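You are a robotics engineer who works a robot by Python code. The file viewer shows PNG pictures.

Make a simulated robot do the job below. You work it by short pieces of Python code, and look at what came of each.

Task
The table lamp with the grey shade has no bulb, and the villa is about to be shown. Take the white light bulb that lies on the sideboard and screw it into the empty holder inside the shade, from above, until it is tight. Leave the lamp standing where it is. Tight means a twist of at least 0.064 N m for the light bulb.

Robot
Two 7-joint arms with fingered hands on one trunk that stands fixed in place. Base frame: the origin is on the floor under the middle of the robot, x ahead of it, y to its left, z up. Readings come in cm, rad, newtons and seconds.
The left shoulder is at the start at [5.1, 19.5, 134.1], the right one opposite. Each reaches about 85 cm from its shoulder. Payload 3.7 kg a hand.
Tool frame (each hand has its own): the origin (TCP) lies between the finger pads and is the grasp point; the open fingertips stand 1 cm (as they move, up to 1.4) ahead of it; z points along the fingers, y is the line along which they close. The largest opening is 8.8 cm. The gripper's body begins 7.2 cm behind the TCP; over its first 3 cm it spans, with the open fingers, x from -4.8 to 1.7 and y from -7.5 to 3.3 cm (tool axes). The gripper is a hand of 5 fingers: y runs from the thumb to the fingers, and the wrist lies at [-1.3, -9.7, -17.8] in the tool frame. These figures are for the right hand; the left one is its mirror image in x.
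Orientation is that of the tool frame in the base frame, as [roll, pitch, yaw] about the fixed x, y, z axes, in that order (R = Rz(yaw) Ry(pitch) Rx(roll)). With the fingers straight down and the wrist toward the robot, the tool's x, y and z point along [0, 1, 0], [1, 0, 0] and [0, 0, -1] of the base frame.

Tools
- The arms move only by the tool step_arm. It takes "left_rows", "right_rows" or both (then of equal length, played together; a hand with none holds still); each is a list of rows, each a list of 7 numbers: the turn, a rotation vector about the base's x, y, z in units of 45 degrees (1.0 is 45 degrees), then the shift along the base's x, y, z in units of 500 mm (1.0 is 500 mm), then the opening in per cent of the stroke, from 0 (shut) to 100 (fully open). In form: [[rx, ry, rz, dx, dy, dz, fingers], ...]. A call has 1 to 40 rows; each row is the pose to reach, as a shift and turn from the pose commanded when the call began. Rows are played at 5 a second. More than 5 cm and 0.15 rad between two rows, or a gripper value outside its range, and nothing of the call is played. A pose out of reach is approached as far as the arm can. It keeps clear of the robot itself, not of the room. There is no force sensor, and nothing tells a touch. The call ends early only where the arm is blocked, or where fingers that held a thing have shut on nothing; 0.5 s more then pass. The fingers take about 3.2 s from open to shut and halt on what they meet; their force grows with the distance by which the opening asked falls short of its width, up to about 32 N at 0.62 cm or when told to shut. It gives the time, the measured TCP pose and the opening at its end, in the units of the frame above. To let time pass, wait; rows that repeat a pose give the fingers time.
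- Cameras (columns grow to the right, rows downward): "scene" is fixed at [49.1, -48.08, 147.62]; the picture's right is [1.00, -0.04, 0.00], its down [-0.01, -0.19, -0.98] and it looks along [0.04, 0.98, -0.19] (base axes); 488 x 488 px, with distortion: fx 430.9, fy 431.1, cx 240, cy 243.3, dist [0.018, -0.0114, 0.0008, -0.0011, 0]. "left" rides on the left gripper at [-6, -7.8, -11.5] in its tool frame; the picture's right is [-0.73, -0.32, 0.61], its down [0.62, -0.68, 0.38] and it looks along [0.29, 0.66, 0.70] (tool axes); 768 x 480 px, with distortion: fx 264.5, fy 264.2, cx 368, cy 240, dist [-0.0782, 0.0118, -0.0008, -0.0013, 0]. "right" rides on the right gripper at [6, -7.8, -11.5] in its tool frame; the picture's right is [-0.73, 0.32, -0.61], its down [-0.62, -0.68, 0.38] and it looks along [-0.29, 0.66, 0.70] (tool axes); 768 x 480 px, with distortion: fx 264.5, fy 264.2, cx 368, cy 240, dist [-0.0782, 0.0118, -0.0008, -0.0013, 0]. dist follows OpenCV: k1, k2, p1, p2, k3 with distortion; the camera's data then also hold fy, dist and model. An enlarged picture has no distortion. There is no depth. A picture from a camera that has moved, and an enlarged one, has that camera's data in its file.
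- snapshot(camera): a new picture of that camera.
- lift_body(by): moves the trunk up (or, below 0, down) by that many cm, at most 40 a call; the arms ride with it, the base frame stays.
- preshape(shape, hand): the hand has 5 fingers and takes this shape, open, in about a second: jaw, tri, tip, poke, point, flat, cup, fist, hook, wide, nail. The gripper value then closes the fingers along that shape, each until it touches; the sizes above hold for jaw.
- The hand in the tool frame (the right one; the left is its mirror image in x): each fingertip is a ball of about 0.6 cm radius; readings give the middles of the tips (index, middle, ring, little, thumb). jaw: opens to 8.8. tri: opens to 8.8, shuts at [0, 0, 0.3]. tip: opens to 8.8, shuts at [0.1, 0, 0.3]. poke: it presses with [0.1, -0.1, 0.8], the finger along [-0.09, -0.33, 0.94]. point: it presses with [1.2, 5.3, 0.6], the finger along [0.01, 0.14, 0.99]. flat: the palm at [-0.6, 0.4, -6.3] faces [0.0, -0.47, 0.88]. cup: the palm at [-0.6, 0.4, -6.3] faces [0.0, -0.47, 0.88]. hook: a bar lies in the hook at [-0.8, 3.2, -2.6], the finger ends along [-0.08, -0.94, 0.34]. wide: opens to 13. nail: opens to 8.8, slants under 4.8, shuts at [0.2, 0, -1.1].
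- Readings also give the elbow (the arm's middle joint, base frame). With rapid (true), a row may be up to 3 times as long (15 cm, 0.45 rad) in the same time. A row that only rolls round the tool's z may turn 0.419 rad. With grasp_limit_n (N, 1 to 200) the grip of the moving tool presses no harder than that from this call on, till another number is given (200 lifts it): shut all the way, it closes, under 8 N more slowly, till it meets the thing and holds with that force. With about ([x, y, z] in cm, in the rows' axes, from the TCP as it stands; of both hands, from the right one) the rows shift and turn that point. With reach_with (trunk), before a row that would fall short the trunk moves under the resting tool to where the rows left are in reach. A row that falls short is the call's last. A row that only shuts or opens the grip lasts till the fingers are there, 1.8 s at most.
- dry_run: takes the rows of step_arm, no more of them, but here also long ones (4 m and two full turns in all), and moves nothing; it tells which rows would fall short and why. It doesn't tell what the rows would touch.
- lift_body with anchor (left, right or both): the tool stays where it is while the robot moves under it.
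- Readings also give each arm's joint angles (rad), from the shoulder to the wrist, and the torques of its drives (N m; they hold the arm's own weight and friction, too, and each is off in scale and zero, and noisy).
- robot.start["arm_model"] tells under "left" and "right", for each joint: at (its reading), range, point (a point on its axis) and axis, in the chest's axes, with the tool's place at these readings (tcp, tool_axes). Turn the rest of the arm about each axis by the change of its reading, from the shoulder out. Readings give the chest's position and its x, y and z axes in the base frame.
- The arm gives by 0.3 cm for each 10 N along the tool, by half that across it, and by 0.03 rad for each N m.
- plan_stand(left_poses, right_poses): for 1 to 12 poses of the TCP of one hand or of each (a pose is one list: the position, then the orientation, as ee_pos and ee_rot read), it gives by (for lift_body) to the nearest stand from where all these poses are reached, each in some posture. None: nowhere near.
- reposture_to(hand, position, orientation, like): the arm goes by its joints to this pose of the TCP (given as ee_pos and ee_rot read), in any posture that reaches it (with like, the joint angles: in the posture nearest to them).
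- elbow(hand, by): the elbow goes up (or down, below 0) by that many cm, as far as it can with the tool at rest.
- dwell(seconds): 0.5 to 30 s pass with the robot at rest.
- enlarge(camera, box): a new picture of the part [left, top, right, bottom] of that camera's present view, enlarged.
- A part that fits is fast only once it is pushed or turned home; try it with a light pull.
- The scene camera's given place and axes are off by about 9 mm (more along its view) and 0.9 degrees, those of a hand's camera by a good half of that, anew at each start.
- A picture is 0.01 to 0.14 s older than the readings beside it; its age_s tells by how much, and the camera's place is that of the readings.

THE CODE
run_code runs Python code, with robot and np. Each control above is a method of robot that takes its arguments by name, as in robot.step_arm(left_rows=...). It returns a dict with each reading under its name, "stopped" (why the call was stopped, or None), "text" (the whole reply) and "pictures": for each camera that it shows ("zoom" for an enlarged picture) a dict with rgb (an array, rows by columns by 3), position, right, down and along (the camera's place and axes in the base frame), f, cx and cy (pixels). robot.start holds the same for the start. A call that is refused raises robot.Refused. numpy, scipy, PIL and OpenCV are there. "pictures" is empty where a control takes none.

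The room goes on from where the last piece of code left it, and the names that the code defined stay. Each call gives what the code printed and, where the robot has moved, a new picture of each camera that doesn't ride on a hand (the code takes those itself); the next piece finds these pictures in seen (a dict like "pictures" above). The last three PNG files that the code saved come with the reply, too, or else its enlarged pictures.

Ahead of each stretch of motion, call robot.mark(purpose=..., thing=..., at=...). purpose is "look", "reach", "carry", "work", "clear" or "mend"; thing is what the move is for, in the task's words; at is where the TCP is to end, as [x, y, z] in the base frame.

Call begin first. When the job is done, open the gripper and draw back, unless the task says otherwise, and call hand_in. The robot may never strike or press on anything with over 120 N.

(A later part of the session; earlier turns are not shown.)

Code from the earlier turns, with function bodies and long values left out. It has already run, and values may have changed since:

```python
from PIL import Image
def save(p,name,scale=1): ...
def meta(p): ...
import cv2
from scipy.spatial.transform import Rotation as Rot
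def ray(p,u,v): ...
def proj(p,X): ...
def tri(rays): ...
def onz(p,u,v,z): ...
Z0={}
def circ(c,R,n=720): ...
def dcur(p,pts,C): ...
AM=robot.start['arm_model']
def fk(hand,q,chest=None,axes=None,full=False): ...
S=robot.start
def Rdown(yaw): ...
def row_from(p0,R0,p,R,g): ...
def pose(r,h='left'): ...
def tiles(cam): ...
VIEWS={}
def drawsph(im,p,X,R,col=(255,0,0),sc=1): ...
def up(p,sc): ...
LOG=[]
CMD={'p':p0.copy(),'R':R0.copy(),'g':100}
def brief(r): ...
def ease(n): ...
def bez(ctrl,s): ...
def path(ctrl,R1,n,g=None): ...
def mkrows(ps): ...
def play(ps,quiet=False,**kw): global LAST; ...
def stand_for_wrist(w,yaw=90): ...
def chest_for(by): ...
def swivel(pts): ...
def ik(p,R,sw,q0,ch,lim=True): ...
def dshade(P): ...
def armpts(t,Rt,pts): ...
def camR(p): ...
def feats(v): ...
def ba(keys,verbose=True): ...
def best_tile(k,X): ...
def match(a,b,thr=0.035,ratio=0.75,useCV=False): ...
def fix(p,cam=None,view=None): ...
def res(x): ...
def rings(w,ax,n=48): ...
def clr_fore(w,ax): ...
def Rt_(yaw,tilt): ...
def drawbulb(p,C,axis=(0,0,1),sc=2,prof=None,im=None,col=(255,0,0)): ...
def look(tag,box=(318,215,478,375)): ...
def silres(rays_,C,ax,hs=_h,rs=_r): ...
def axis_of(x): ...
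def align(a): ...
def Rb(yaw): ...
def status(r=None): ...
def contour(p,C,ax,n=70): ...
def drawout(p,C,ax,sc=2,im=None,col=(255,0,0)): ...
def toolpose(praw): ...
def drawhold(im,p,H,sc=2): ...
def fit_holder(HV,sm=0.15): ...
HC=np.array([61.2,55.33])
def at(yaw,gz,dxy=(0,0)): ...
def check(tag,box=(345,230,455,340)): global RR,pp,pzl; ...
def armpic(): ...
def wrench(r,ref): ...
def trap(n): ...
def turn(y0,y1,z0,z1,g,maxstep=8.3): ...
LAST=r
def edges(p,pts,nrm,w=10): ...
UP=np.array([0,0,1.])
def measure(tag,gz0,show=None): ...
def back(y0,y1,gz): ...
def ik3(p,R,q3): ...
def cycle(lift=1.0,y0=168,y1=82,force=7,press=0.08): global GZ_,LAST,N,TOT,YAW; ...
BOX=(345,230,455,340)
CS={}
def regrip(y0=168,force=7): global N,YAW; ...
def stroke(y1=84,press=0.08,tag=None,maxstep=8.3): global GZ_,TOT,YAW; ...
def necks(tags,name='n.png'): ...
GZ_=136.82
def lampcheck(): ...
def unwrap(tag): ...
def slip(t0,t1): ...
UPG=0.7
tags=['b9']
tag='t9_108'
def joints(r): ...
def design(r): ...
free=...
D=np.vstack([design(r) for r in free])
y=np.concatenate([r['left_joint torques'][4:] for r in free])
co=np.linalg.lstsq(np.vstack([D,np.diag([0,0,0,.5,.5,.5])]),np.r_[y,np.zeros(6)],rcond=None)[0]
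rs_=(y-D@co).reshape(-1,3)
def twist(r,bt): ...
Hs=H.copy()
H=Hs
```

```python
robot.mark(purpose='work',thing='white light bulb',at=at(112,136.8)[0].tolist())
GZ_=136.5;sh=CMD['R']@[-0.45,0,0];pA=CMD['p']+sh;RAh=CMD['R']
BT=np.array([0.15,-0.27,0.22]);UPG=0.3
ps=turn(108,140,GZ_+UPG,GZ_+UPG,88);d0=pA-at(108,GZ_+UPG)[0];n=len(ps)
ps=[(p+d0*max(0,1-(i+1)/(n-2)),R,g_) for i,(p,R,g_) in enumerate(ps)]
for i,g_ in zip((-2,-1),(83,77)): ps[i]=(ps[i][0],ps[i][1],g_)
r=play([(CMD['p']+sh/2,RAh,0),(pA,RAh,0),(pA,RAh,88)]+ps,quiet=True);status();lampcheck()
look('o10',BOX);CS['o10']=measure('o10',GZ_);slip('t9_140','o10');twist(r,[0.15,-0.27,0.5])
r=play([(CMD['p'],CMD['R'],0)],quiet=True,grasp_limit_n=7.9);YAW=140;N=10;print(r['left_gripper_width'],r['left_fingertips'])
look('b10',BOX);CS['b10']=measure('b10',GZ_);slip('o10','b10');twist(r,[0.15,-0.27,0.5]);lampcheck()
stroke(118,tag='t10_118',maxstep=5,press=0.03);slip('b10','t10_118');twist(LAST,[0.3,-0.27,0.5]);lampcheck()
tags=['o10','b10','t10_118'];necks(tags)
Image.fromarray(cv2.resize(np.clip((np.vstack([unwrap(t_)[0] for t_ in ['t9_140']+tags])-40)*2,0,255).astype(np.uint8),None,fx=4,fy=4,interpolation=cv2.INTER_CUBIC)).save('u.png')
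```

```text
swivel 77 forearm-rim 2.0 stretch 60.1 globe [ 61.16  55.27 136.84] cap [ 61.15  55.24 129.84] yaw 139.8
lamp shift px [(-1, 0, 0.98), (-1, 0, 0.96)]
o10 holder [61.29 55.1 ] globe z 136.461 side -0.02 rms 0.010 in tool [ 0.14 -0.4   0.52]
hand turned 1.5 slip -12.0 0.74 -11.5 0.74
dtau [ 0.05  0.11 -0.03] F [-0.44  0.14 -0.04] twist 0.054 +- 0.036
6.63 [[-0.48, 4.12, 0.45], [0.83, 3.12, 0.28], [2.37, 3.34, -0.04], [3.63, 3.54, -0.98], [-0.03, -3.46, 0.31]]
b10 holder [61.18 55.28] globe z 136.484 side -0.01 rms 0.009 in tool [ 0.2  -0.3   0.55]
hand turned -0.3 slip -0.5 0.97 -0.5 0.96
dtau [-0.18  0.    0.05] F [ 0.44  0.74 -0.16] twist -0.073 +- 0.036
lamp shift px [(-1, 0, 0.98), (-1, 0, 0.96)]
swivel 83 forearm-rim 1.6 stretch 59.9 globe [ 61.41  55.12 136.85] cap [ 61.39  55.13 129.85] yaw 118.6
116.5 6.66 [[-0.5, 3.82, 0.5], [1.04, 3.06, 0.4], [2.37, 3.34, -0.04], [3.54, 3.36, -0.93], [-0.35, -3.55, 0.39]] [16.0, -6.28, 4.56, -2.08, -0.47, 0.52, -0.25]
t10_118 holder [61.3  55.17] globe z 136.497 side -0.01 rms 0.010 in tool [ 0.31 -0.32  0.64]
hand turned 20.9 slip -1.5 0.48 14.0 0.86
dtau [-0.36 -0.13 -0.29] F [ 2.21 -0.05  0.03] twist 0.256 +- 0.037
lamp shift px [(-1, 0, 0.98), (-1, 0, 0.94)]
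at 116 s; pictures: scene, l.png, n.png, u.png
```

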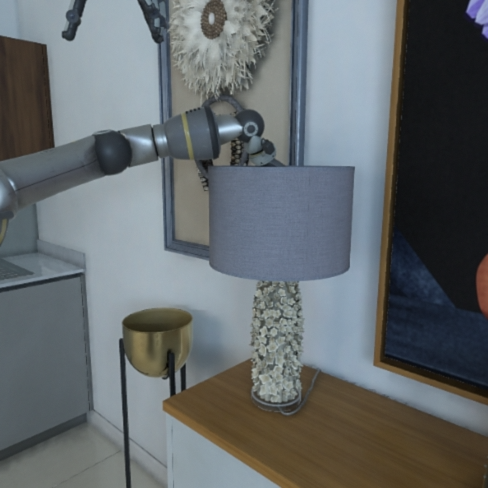

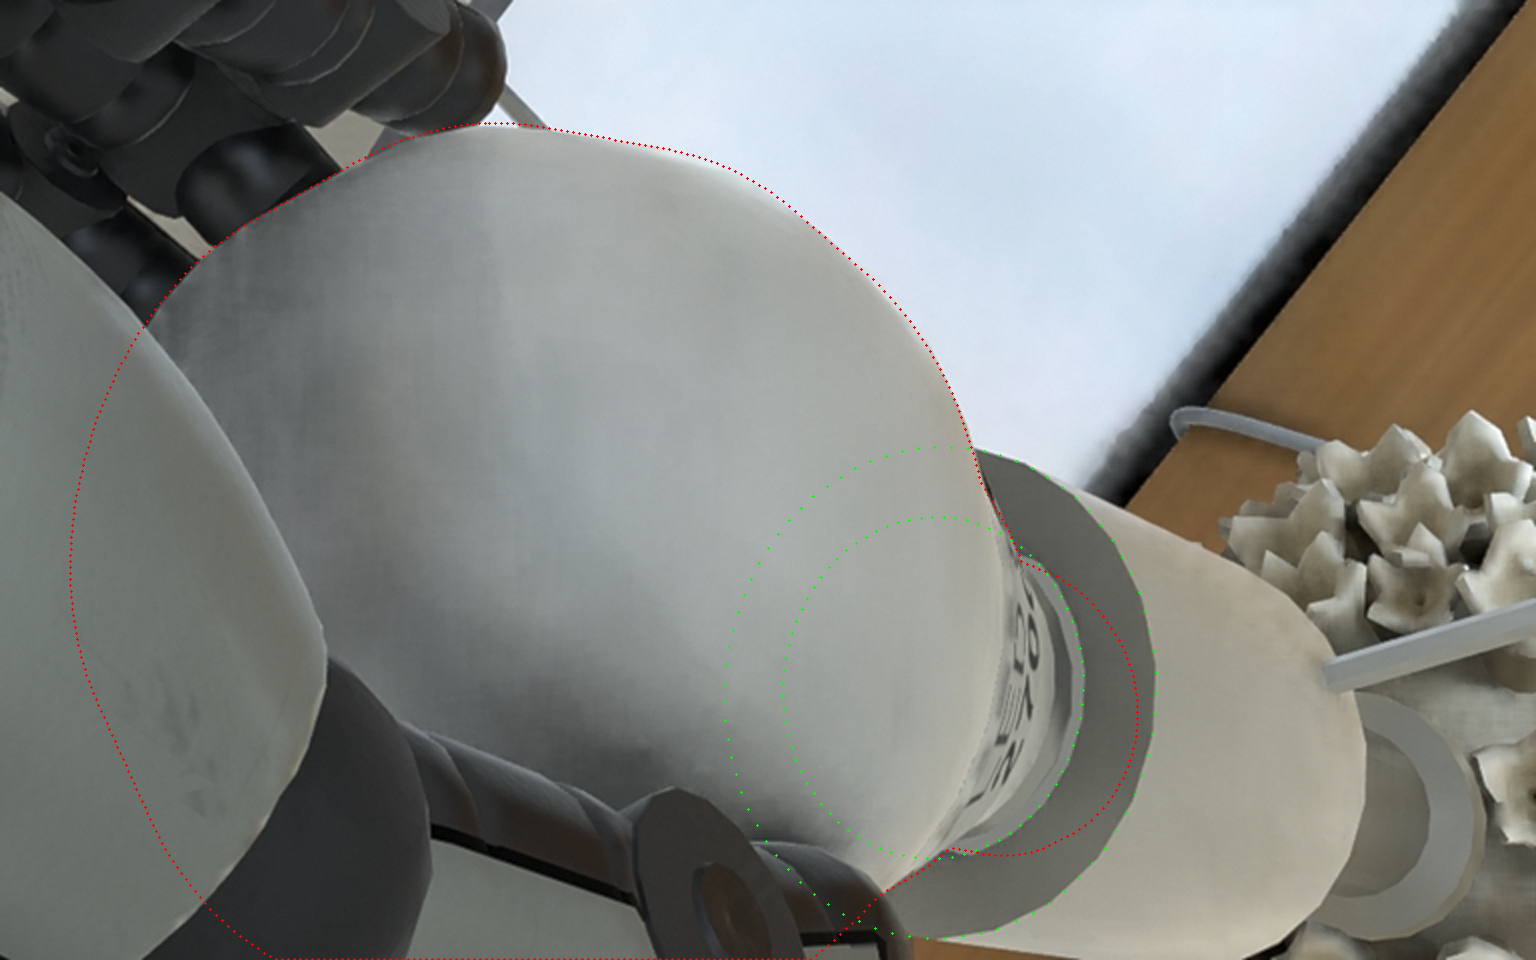

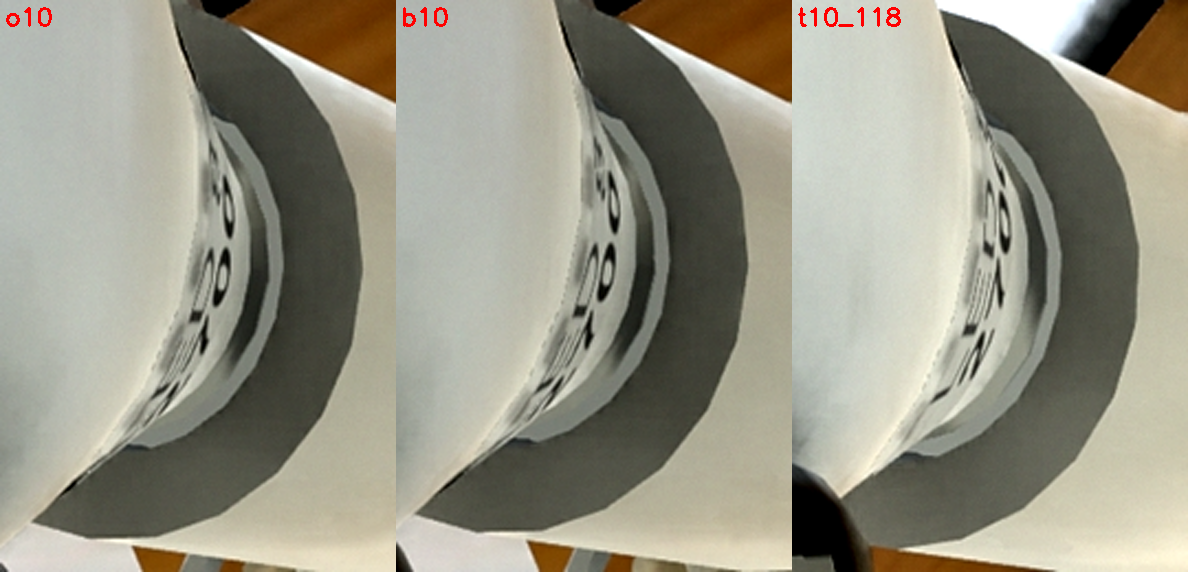

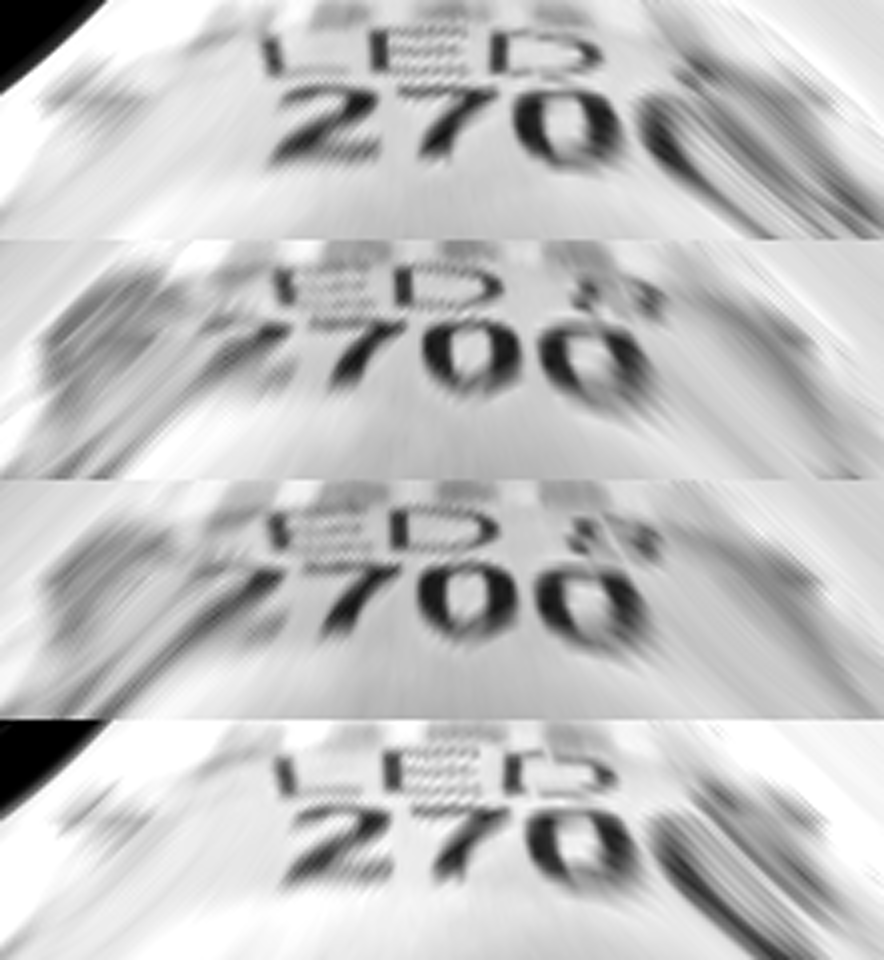

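```python
c0=CMD['p'].copy();end=np.array([40.,38.5,158.])
ps=[(c0,CMD['R'],100)]+[(p,R,100) for p,R,_ in path([c0+[0,0,12],[60,54,154],[54,49,157],end],Rdown(122),16)]
print('min gap to shade',min(dshade(np.array([p+R@np.array(v) for v in ([0,-5.7,0.9],[-2,6.2,0.9],[4.8,6.2,0.9],[-6,-7.8,-9.5])])).min() for p,R,_ in ps))
print([ (p-c0).round(1).tolist() for p,_,_ in ps[:7]])
d=robot.dry_run(left_rows=mkrows(ps));print(d['text'][:200])
assert 'every row' in d['text']
robot.mark(purpose='clear',thing='white light bulb',at=end.tolist())
r=play(ps);lampcheck()
f=robot.snapshot(camera='left')['pictures']['left'];save(f,'f.png',1.5)
u=proj(fix(f,'left'),[*HC,134.5])[0].astype(int).tolist()
pzl=look('end',(u[0]-45,u[1]-45,u[0]+45,u[1]+45));Image.fromarray(drawout(pzl,np.array([61.2,55.3,136.49]),UP)).save('l.png')
```

```text
min gap to shade 7.741897001658064
[[0.0, 0.0, 0.0], [-0.0, -0.0, 0.4], [-0.0, -0.0, 1.5], [-0.1, -0.1, 3.4], [-0.2, -0.2, 5.9], [-0.6, -0.5, 8.9], [-1.6, -1.3, 12.2]]
every row is in reach
left fingertips at the last pose, as now bent (base frame): [[43.6, 40.1, 157.5], [42.1, 40.9, 157.6], [41.6, 42.1, 158.0], [41.0, 43.3, 159.0], [37.2, 36.3, 157.7]]
  stopped None
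  time_s 122.2
  left_ee_pos [40.01, 38.56, 158.05]
  left_ee_rot [-3.138, 0.0, 2.129]
  left_gripper_width 8.28
  left_fingertips [[-0.5, 4.86, 0.21], [1.01, 4.94, 0.43], [2.29, 5.03, 0.09], [3.51, 4.8, -1.55], [-0.01, -4.98, 0.09]]
  left_joint angles [2.793, 1.114, -1.925, 1.7, 1.585, -1.932, 0.948]
  left_joint torques [8.72, -12.2, 4.7, -3.16, -0.21, 0.4, 0.02]
  left_elbow [12.29, 48.14, 155.77]
  right_ee_pos [36.08, 4.88, 161.71]
  chest position [3.17, -0.03, 139.98]
  trunk travel left (down, up) [-41.6, 0.0]
lamp shift px [(-1, 0, 0.98), (-1, 0, 0.94)]
at 122 s; pictures: scene, f.png, l.png
```

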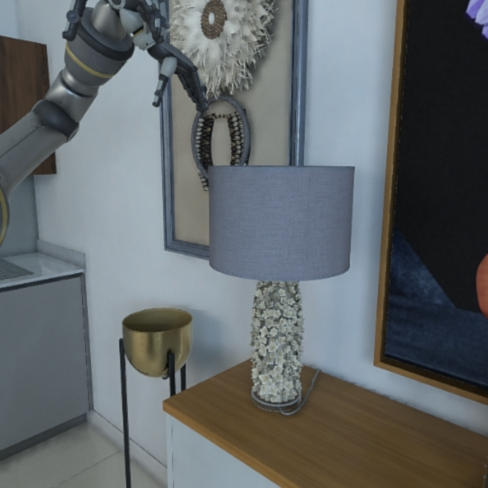

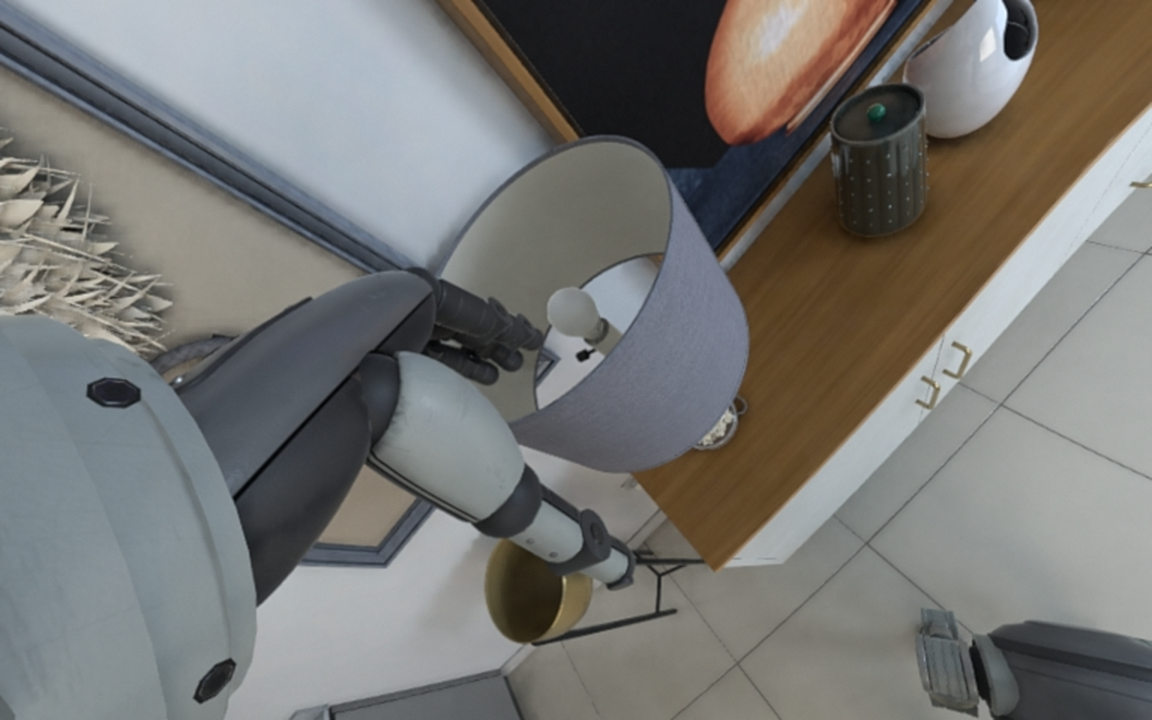

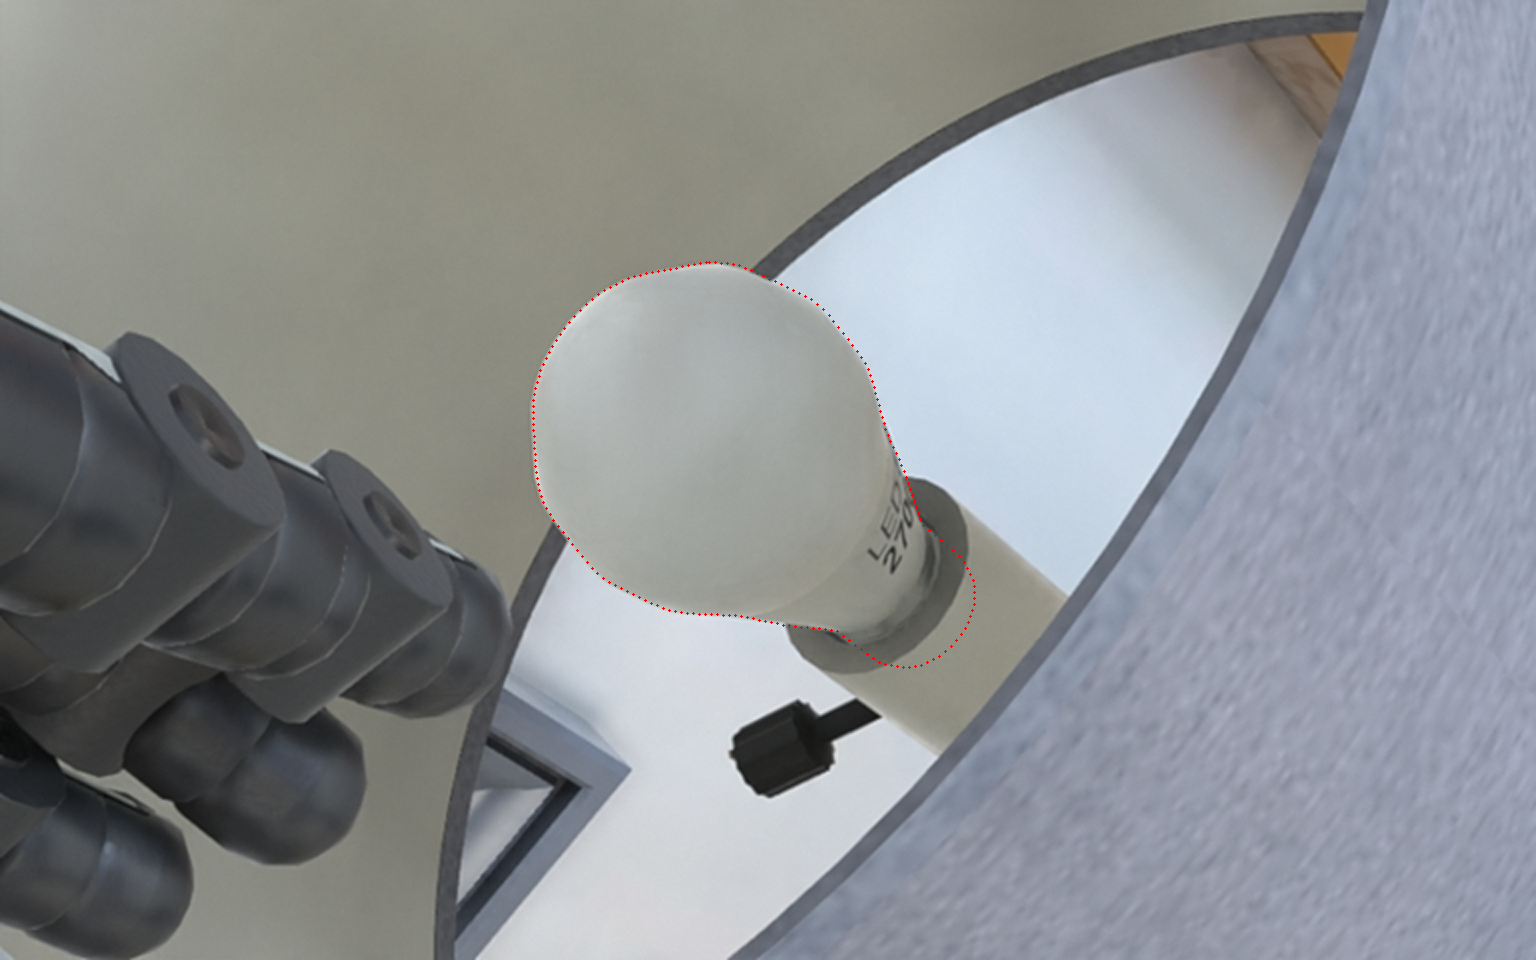

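Request:
hand_in()

```text
Handed in.
```

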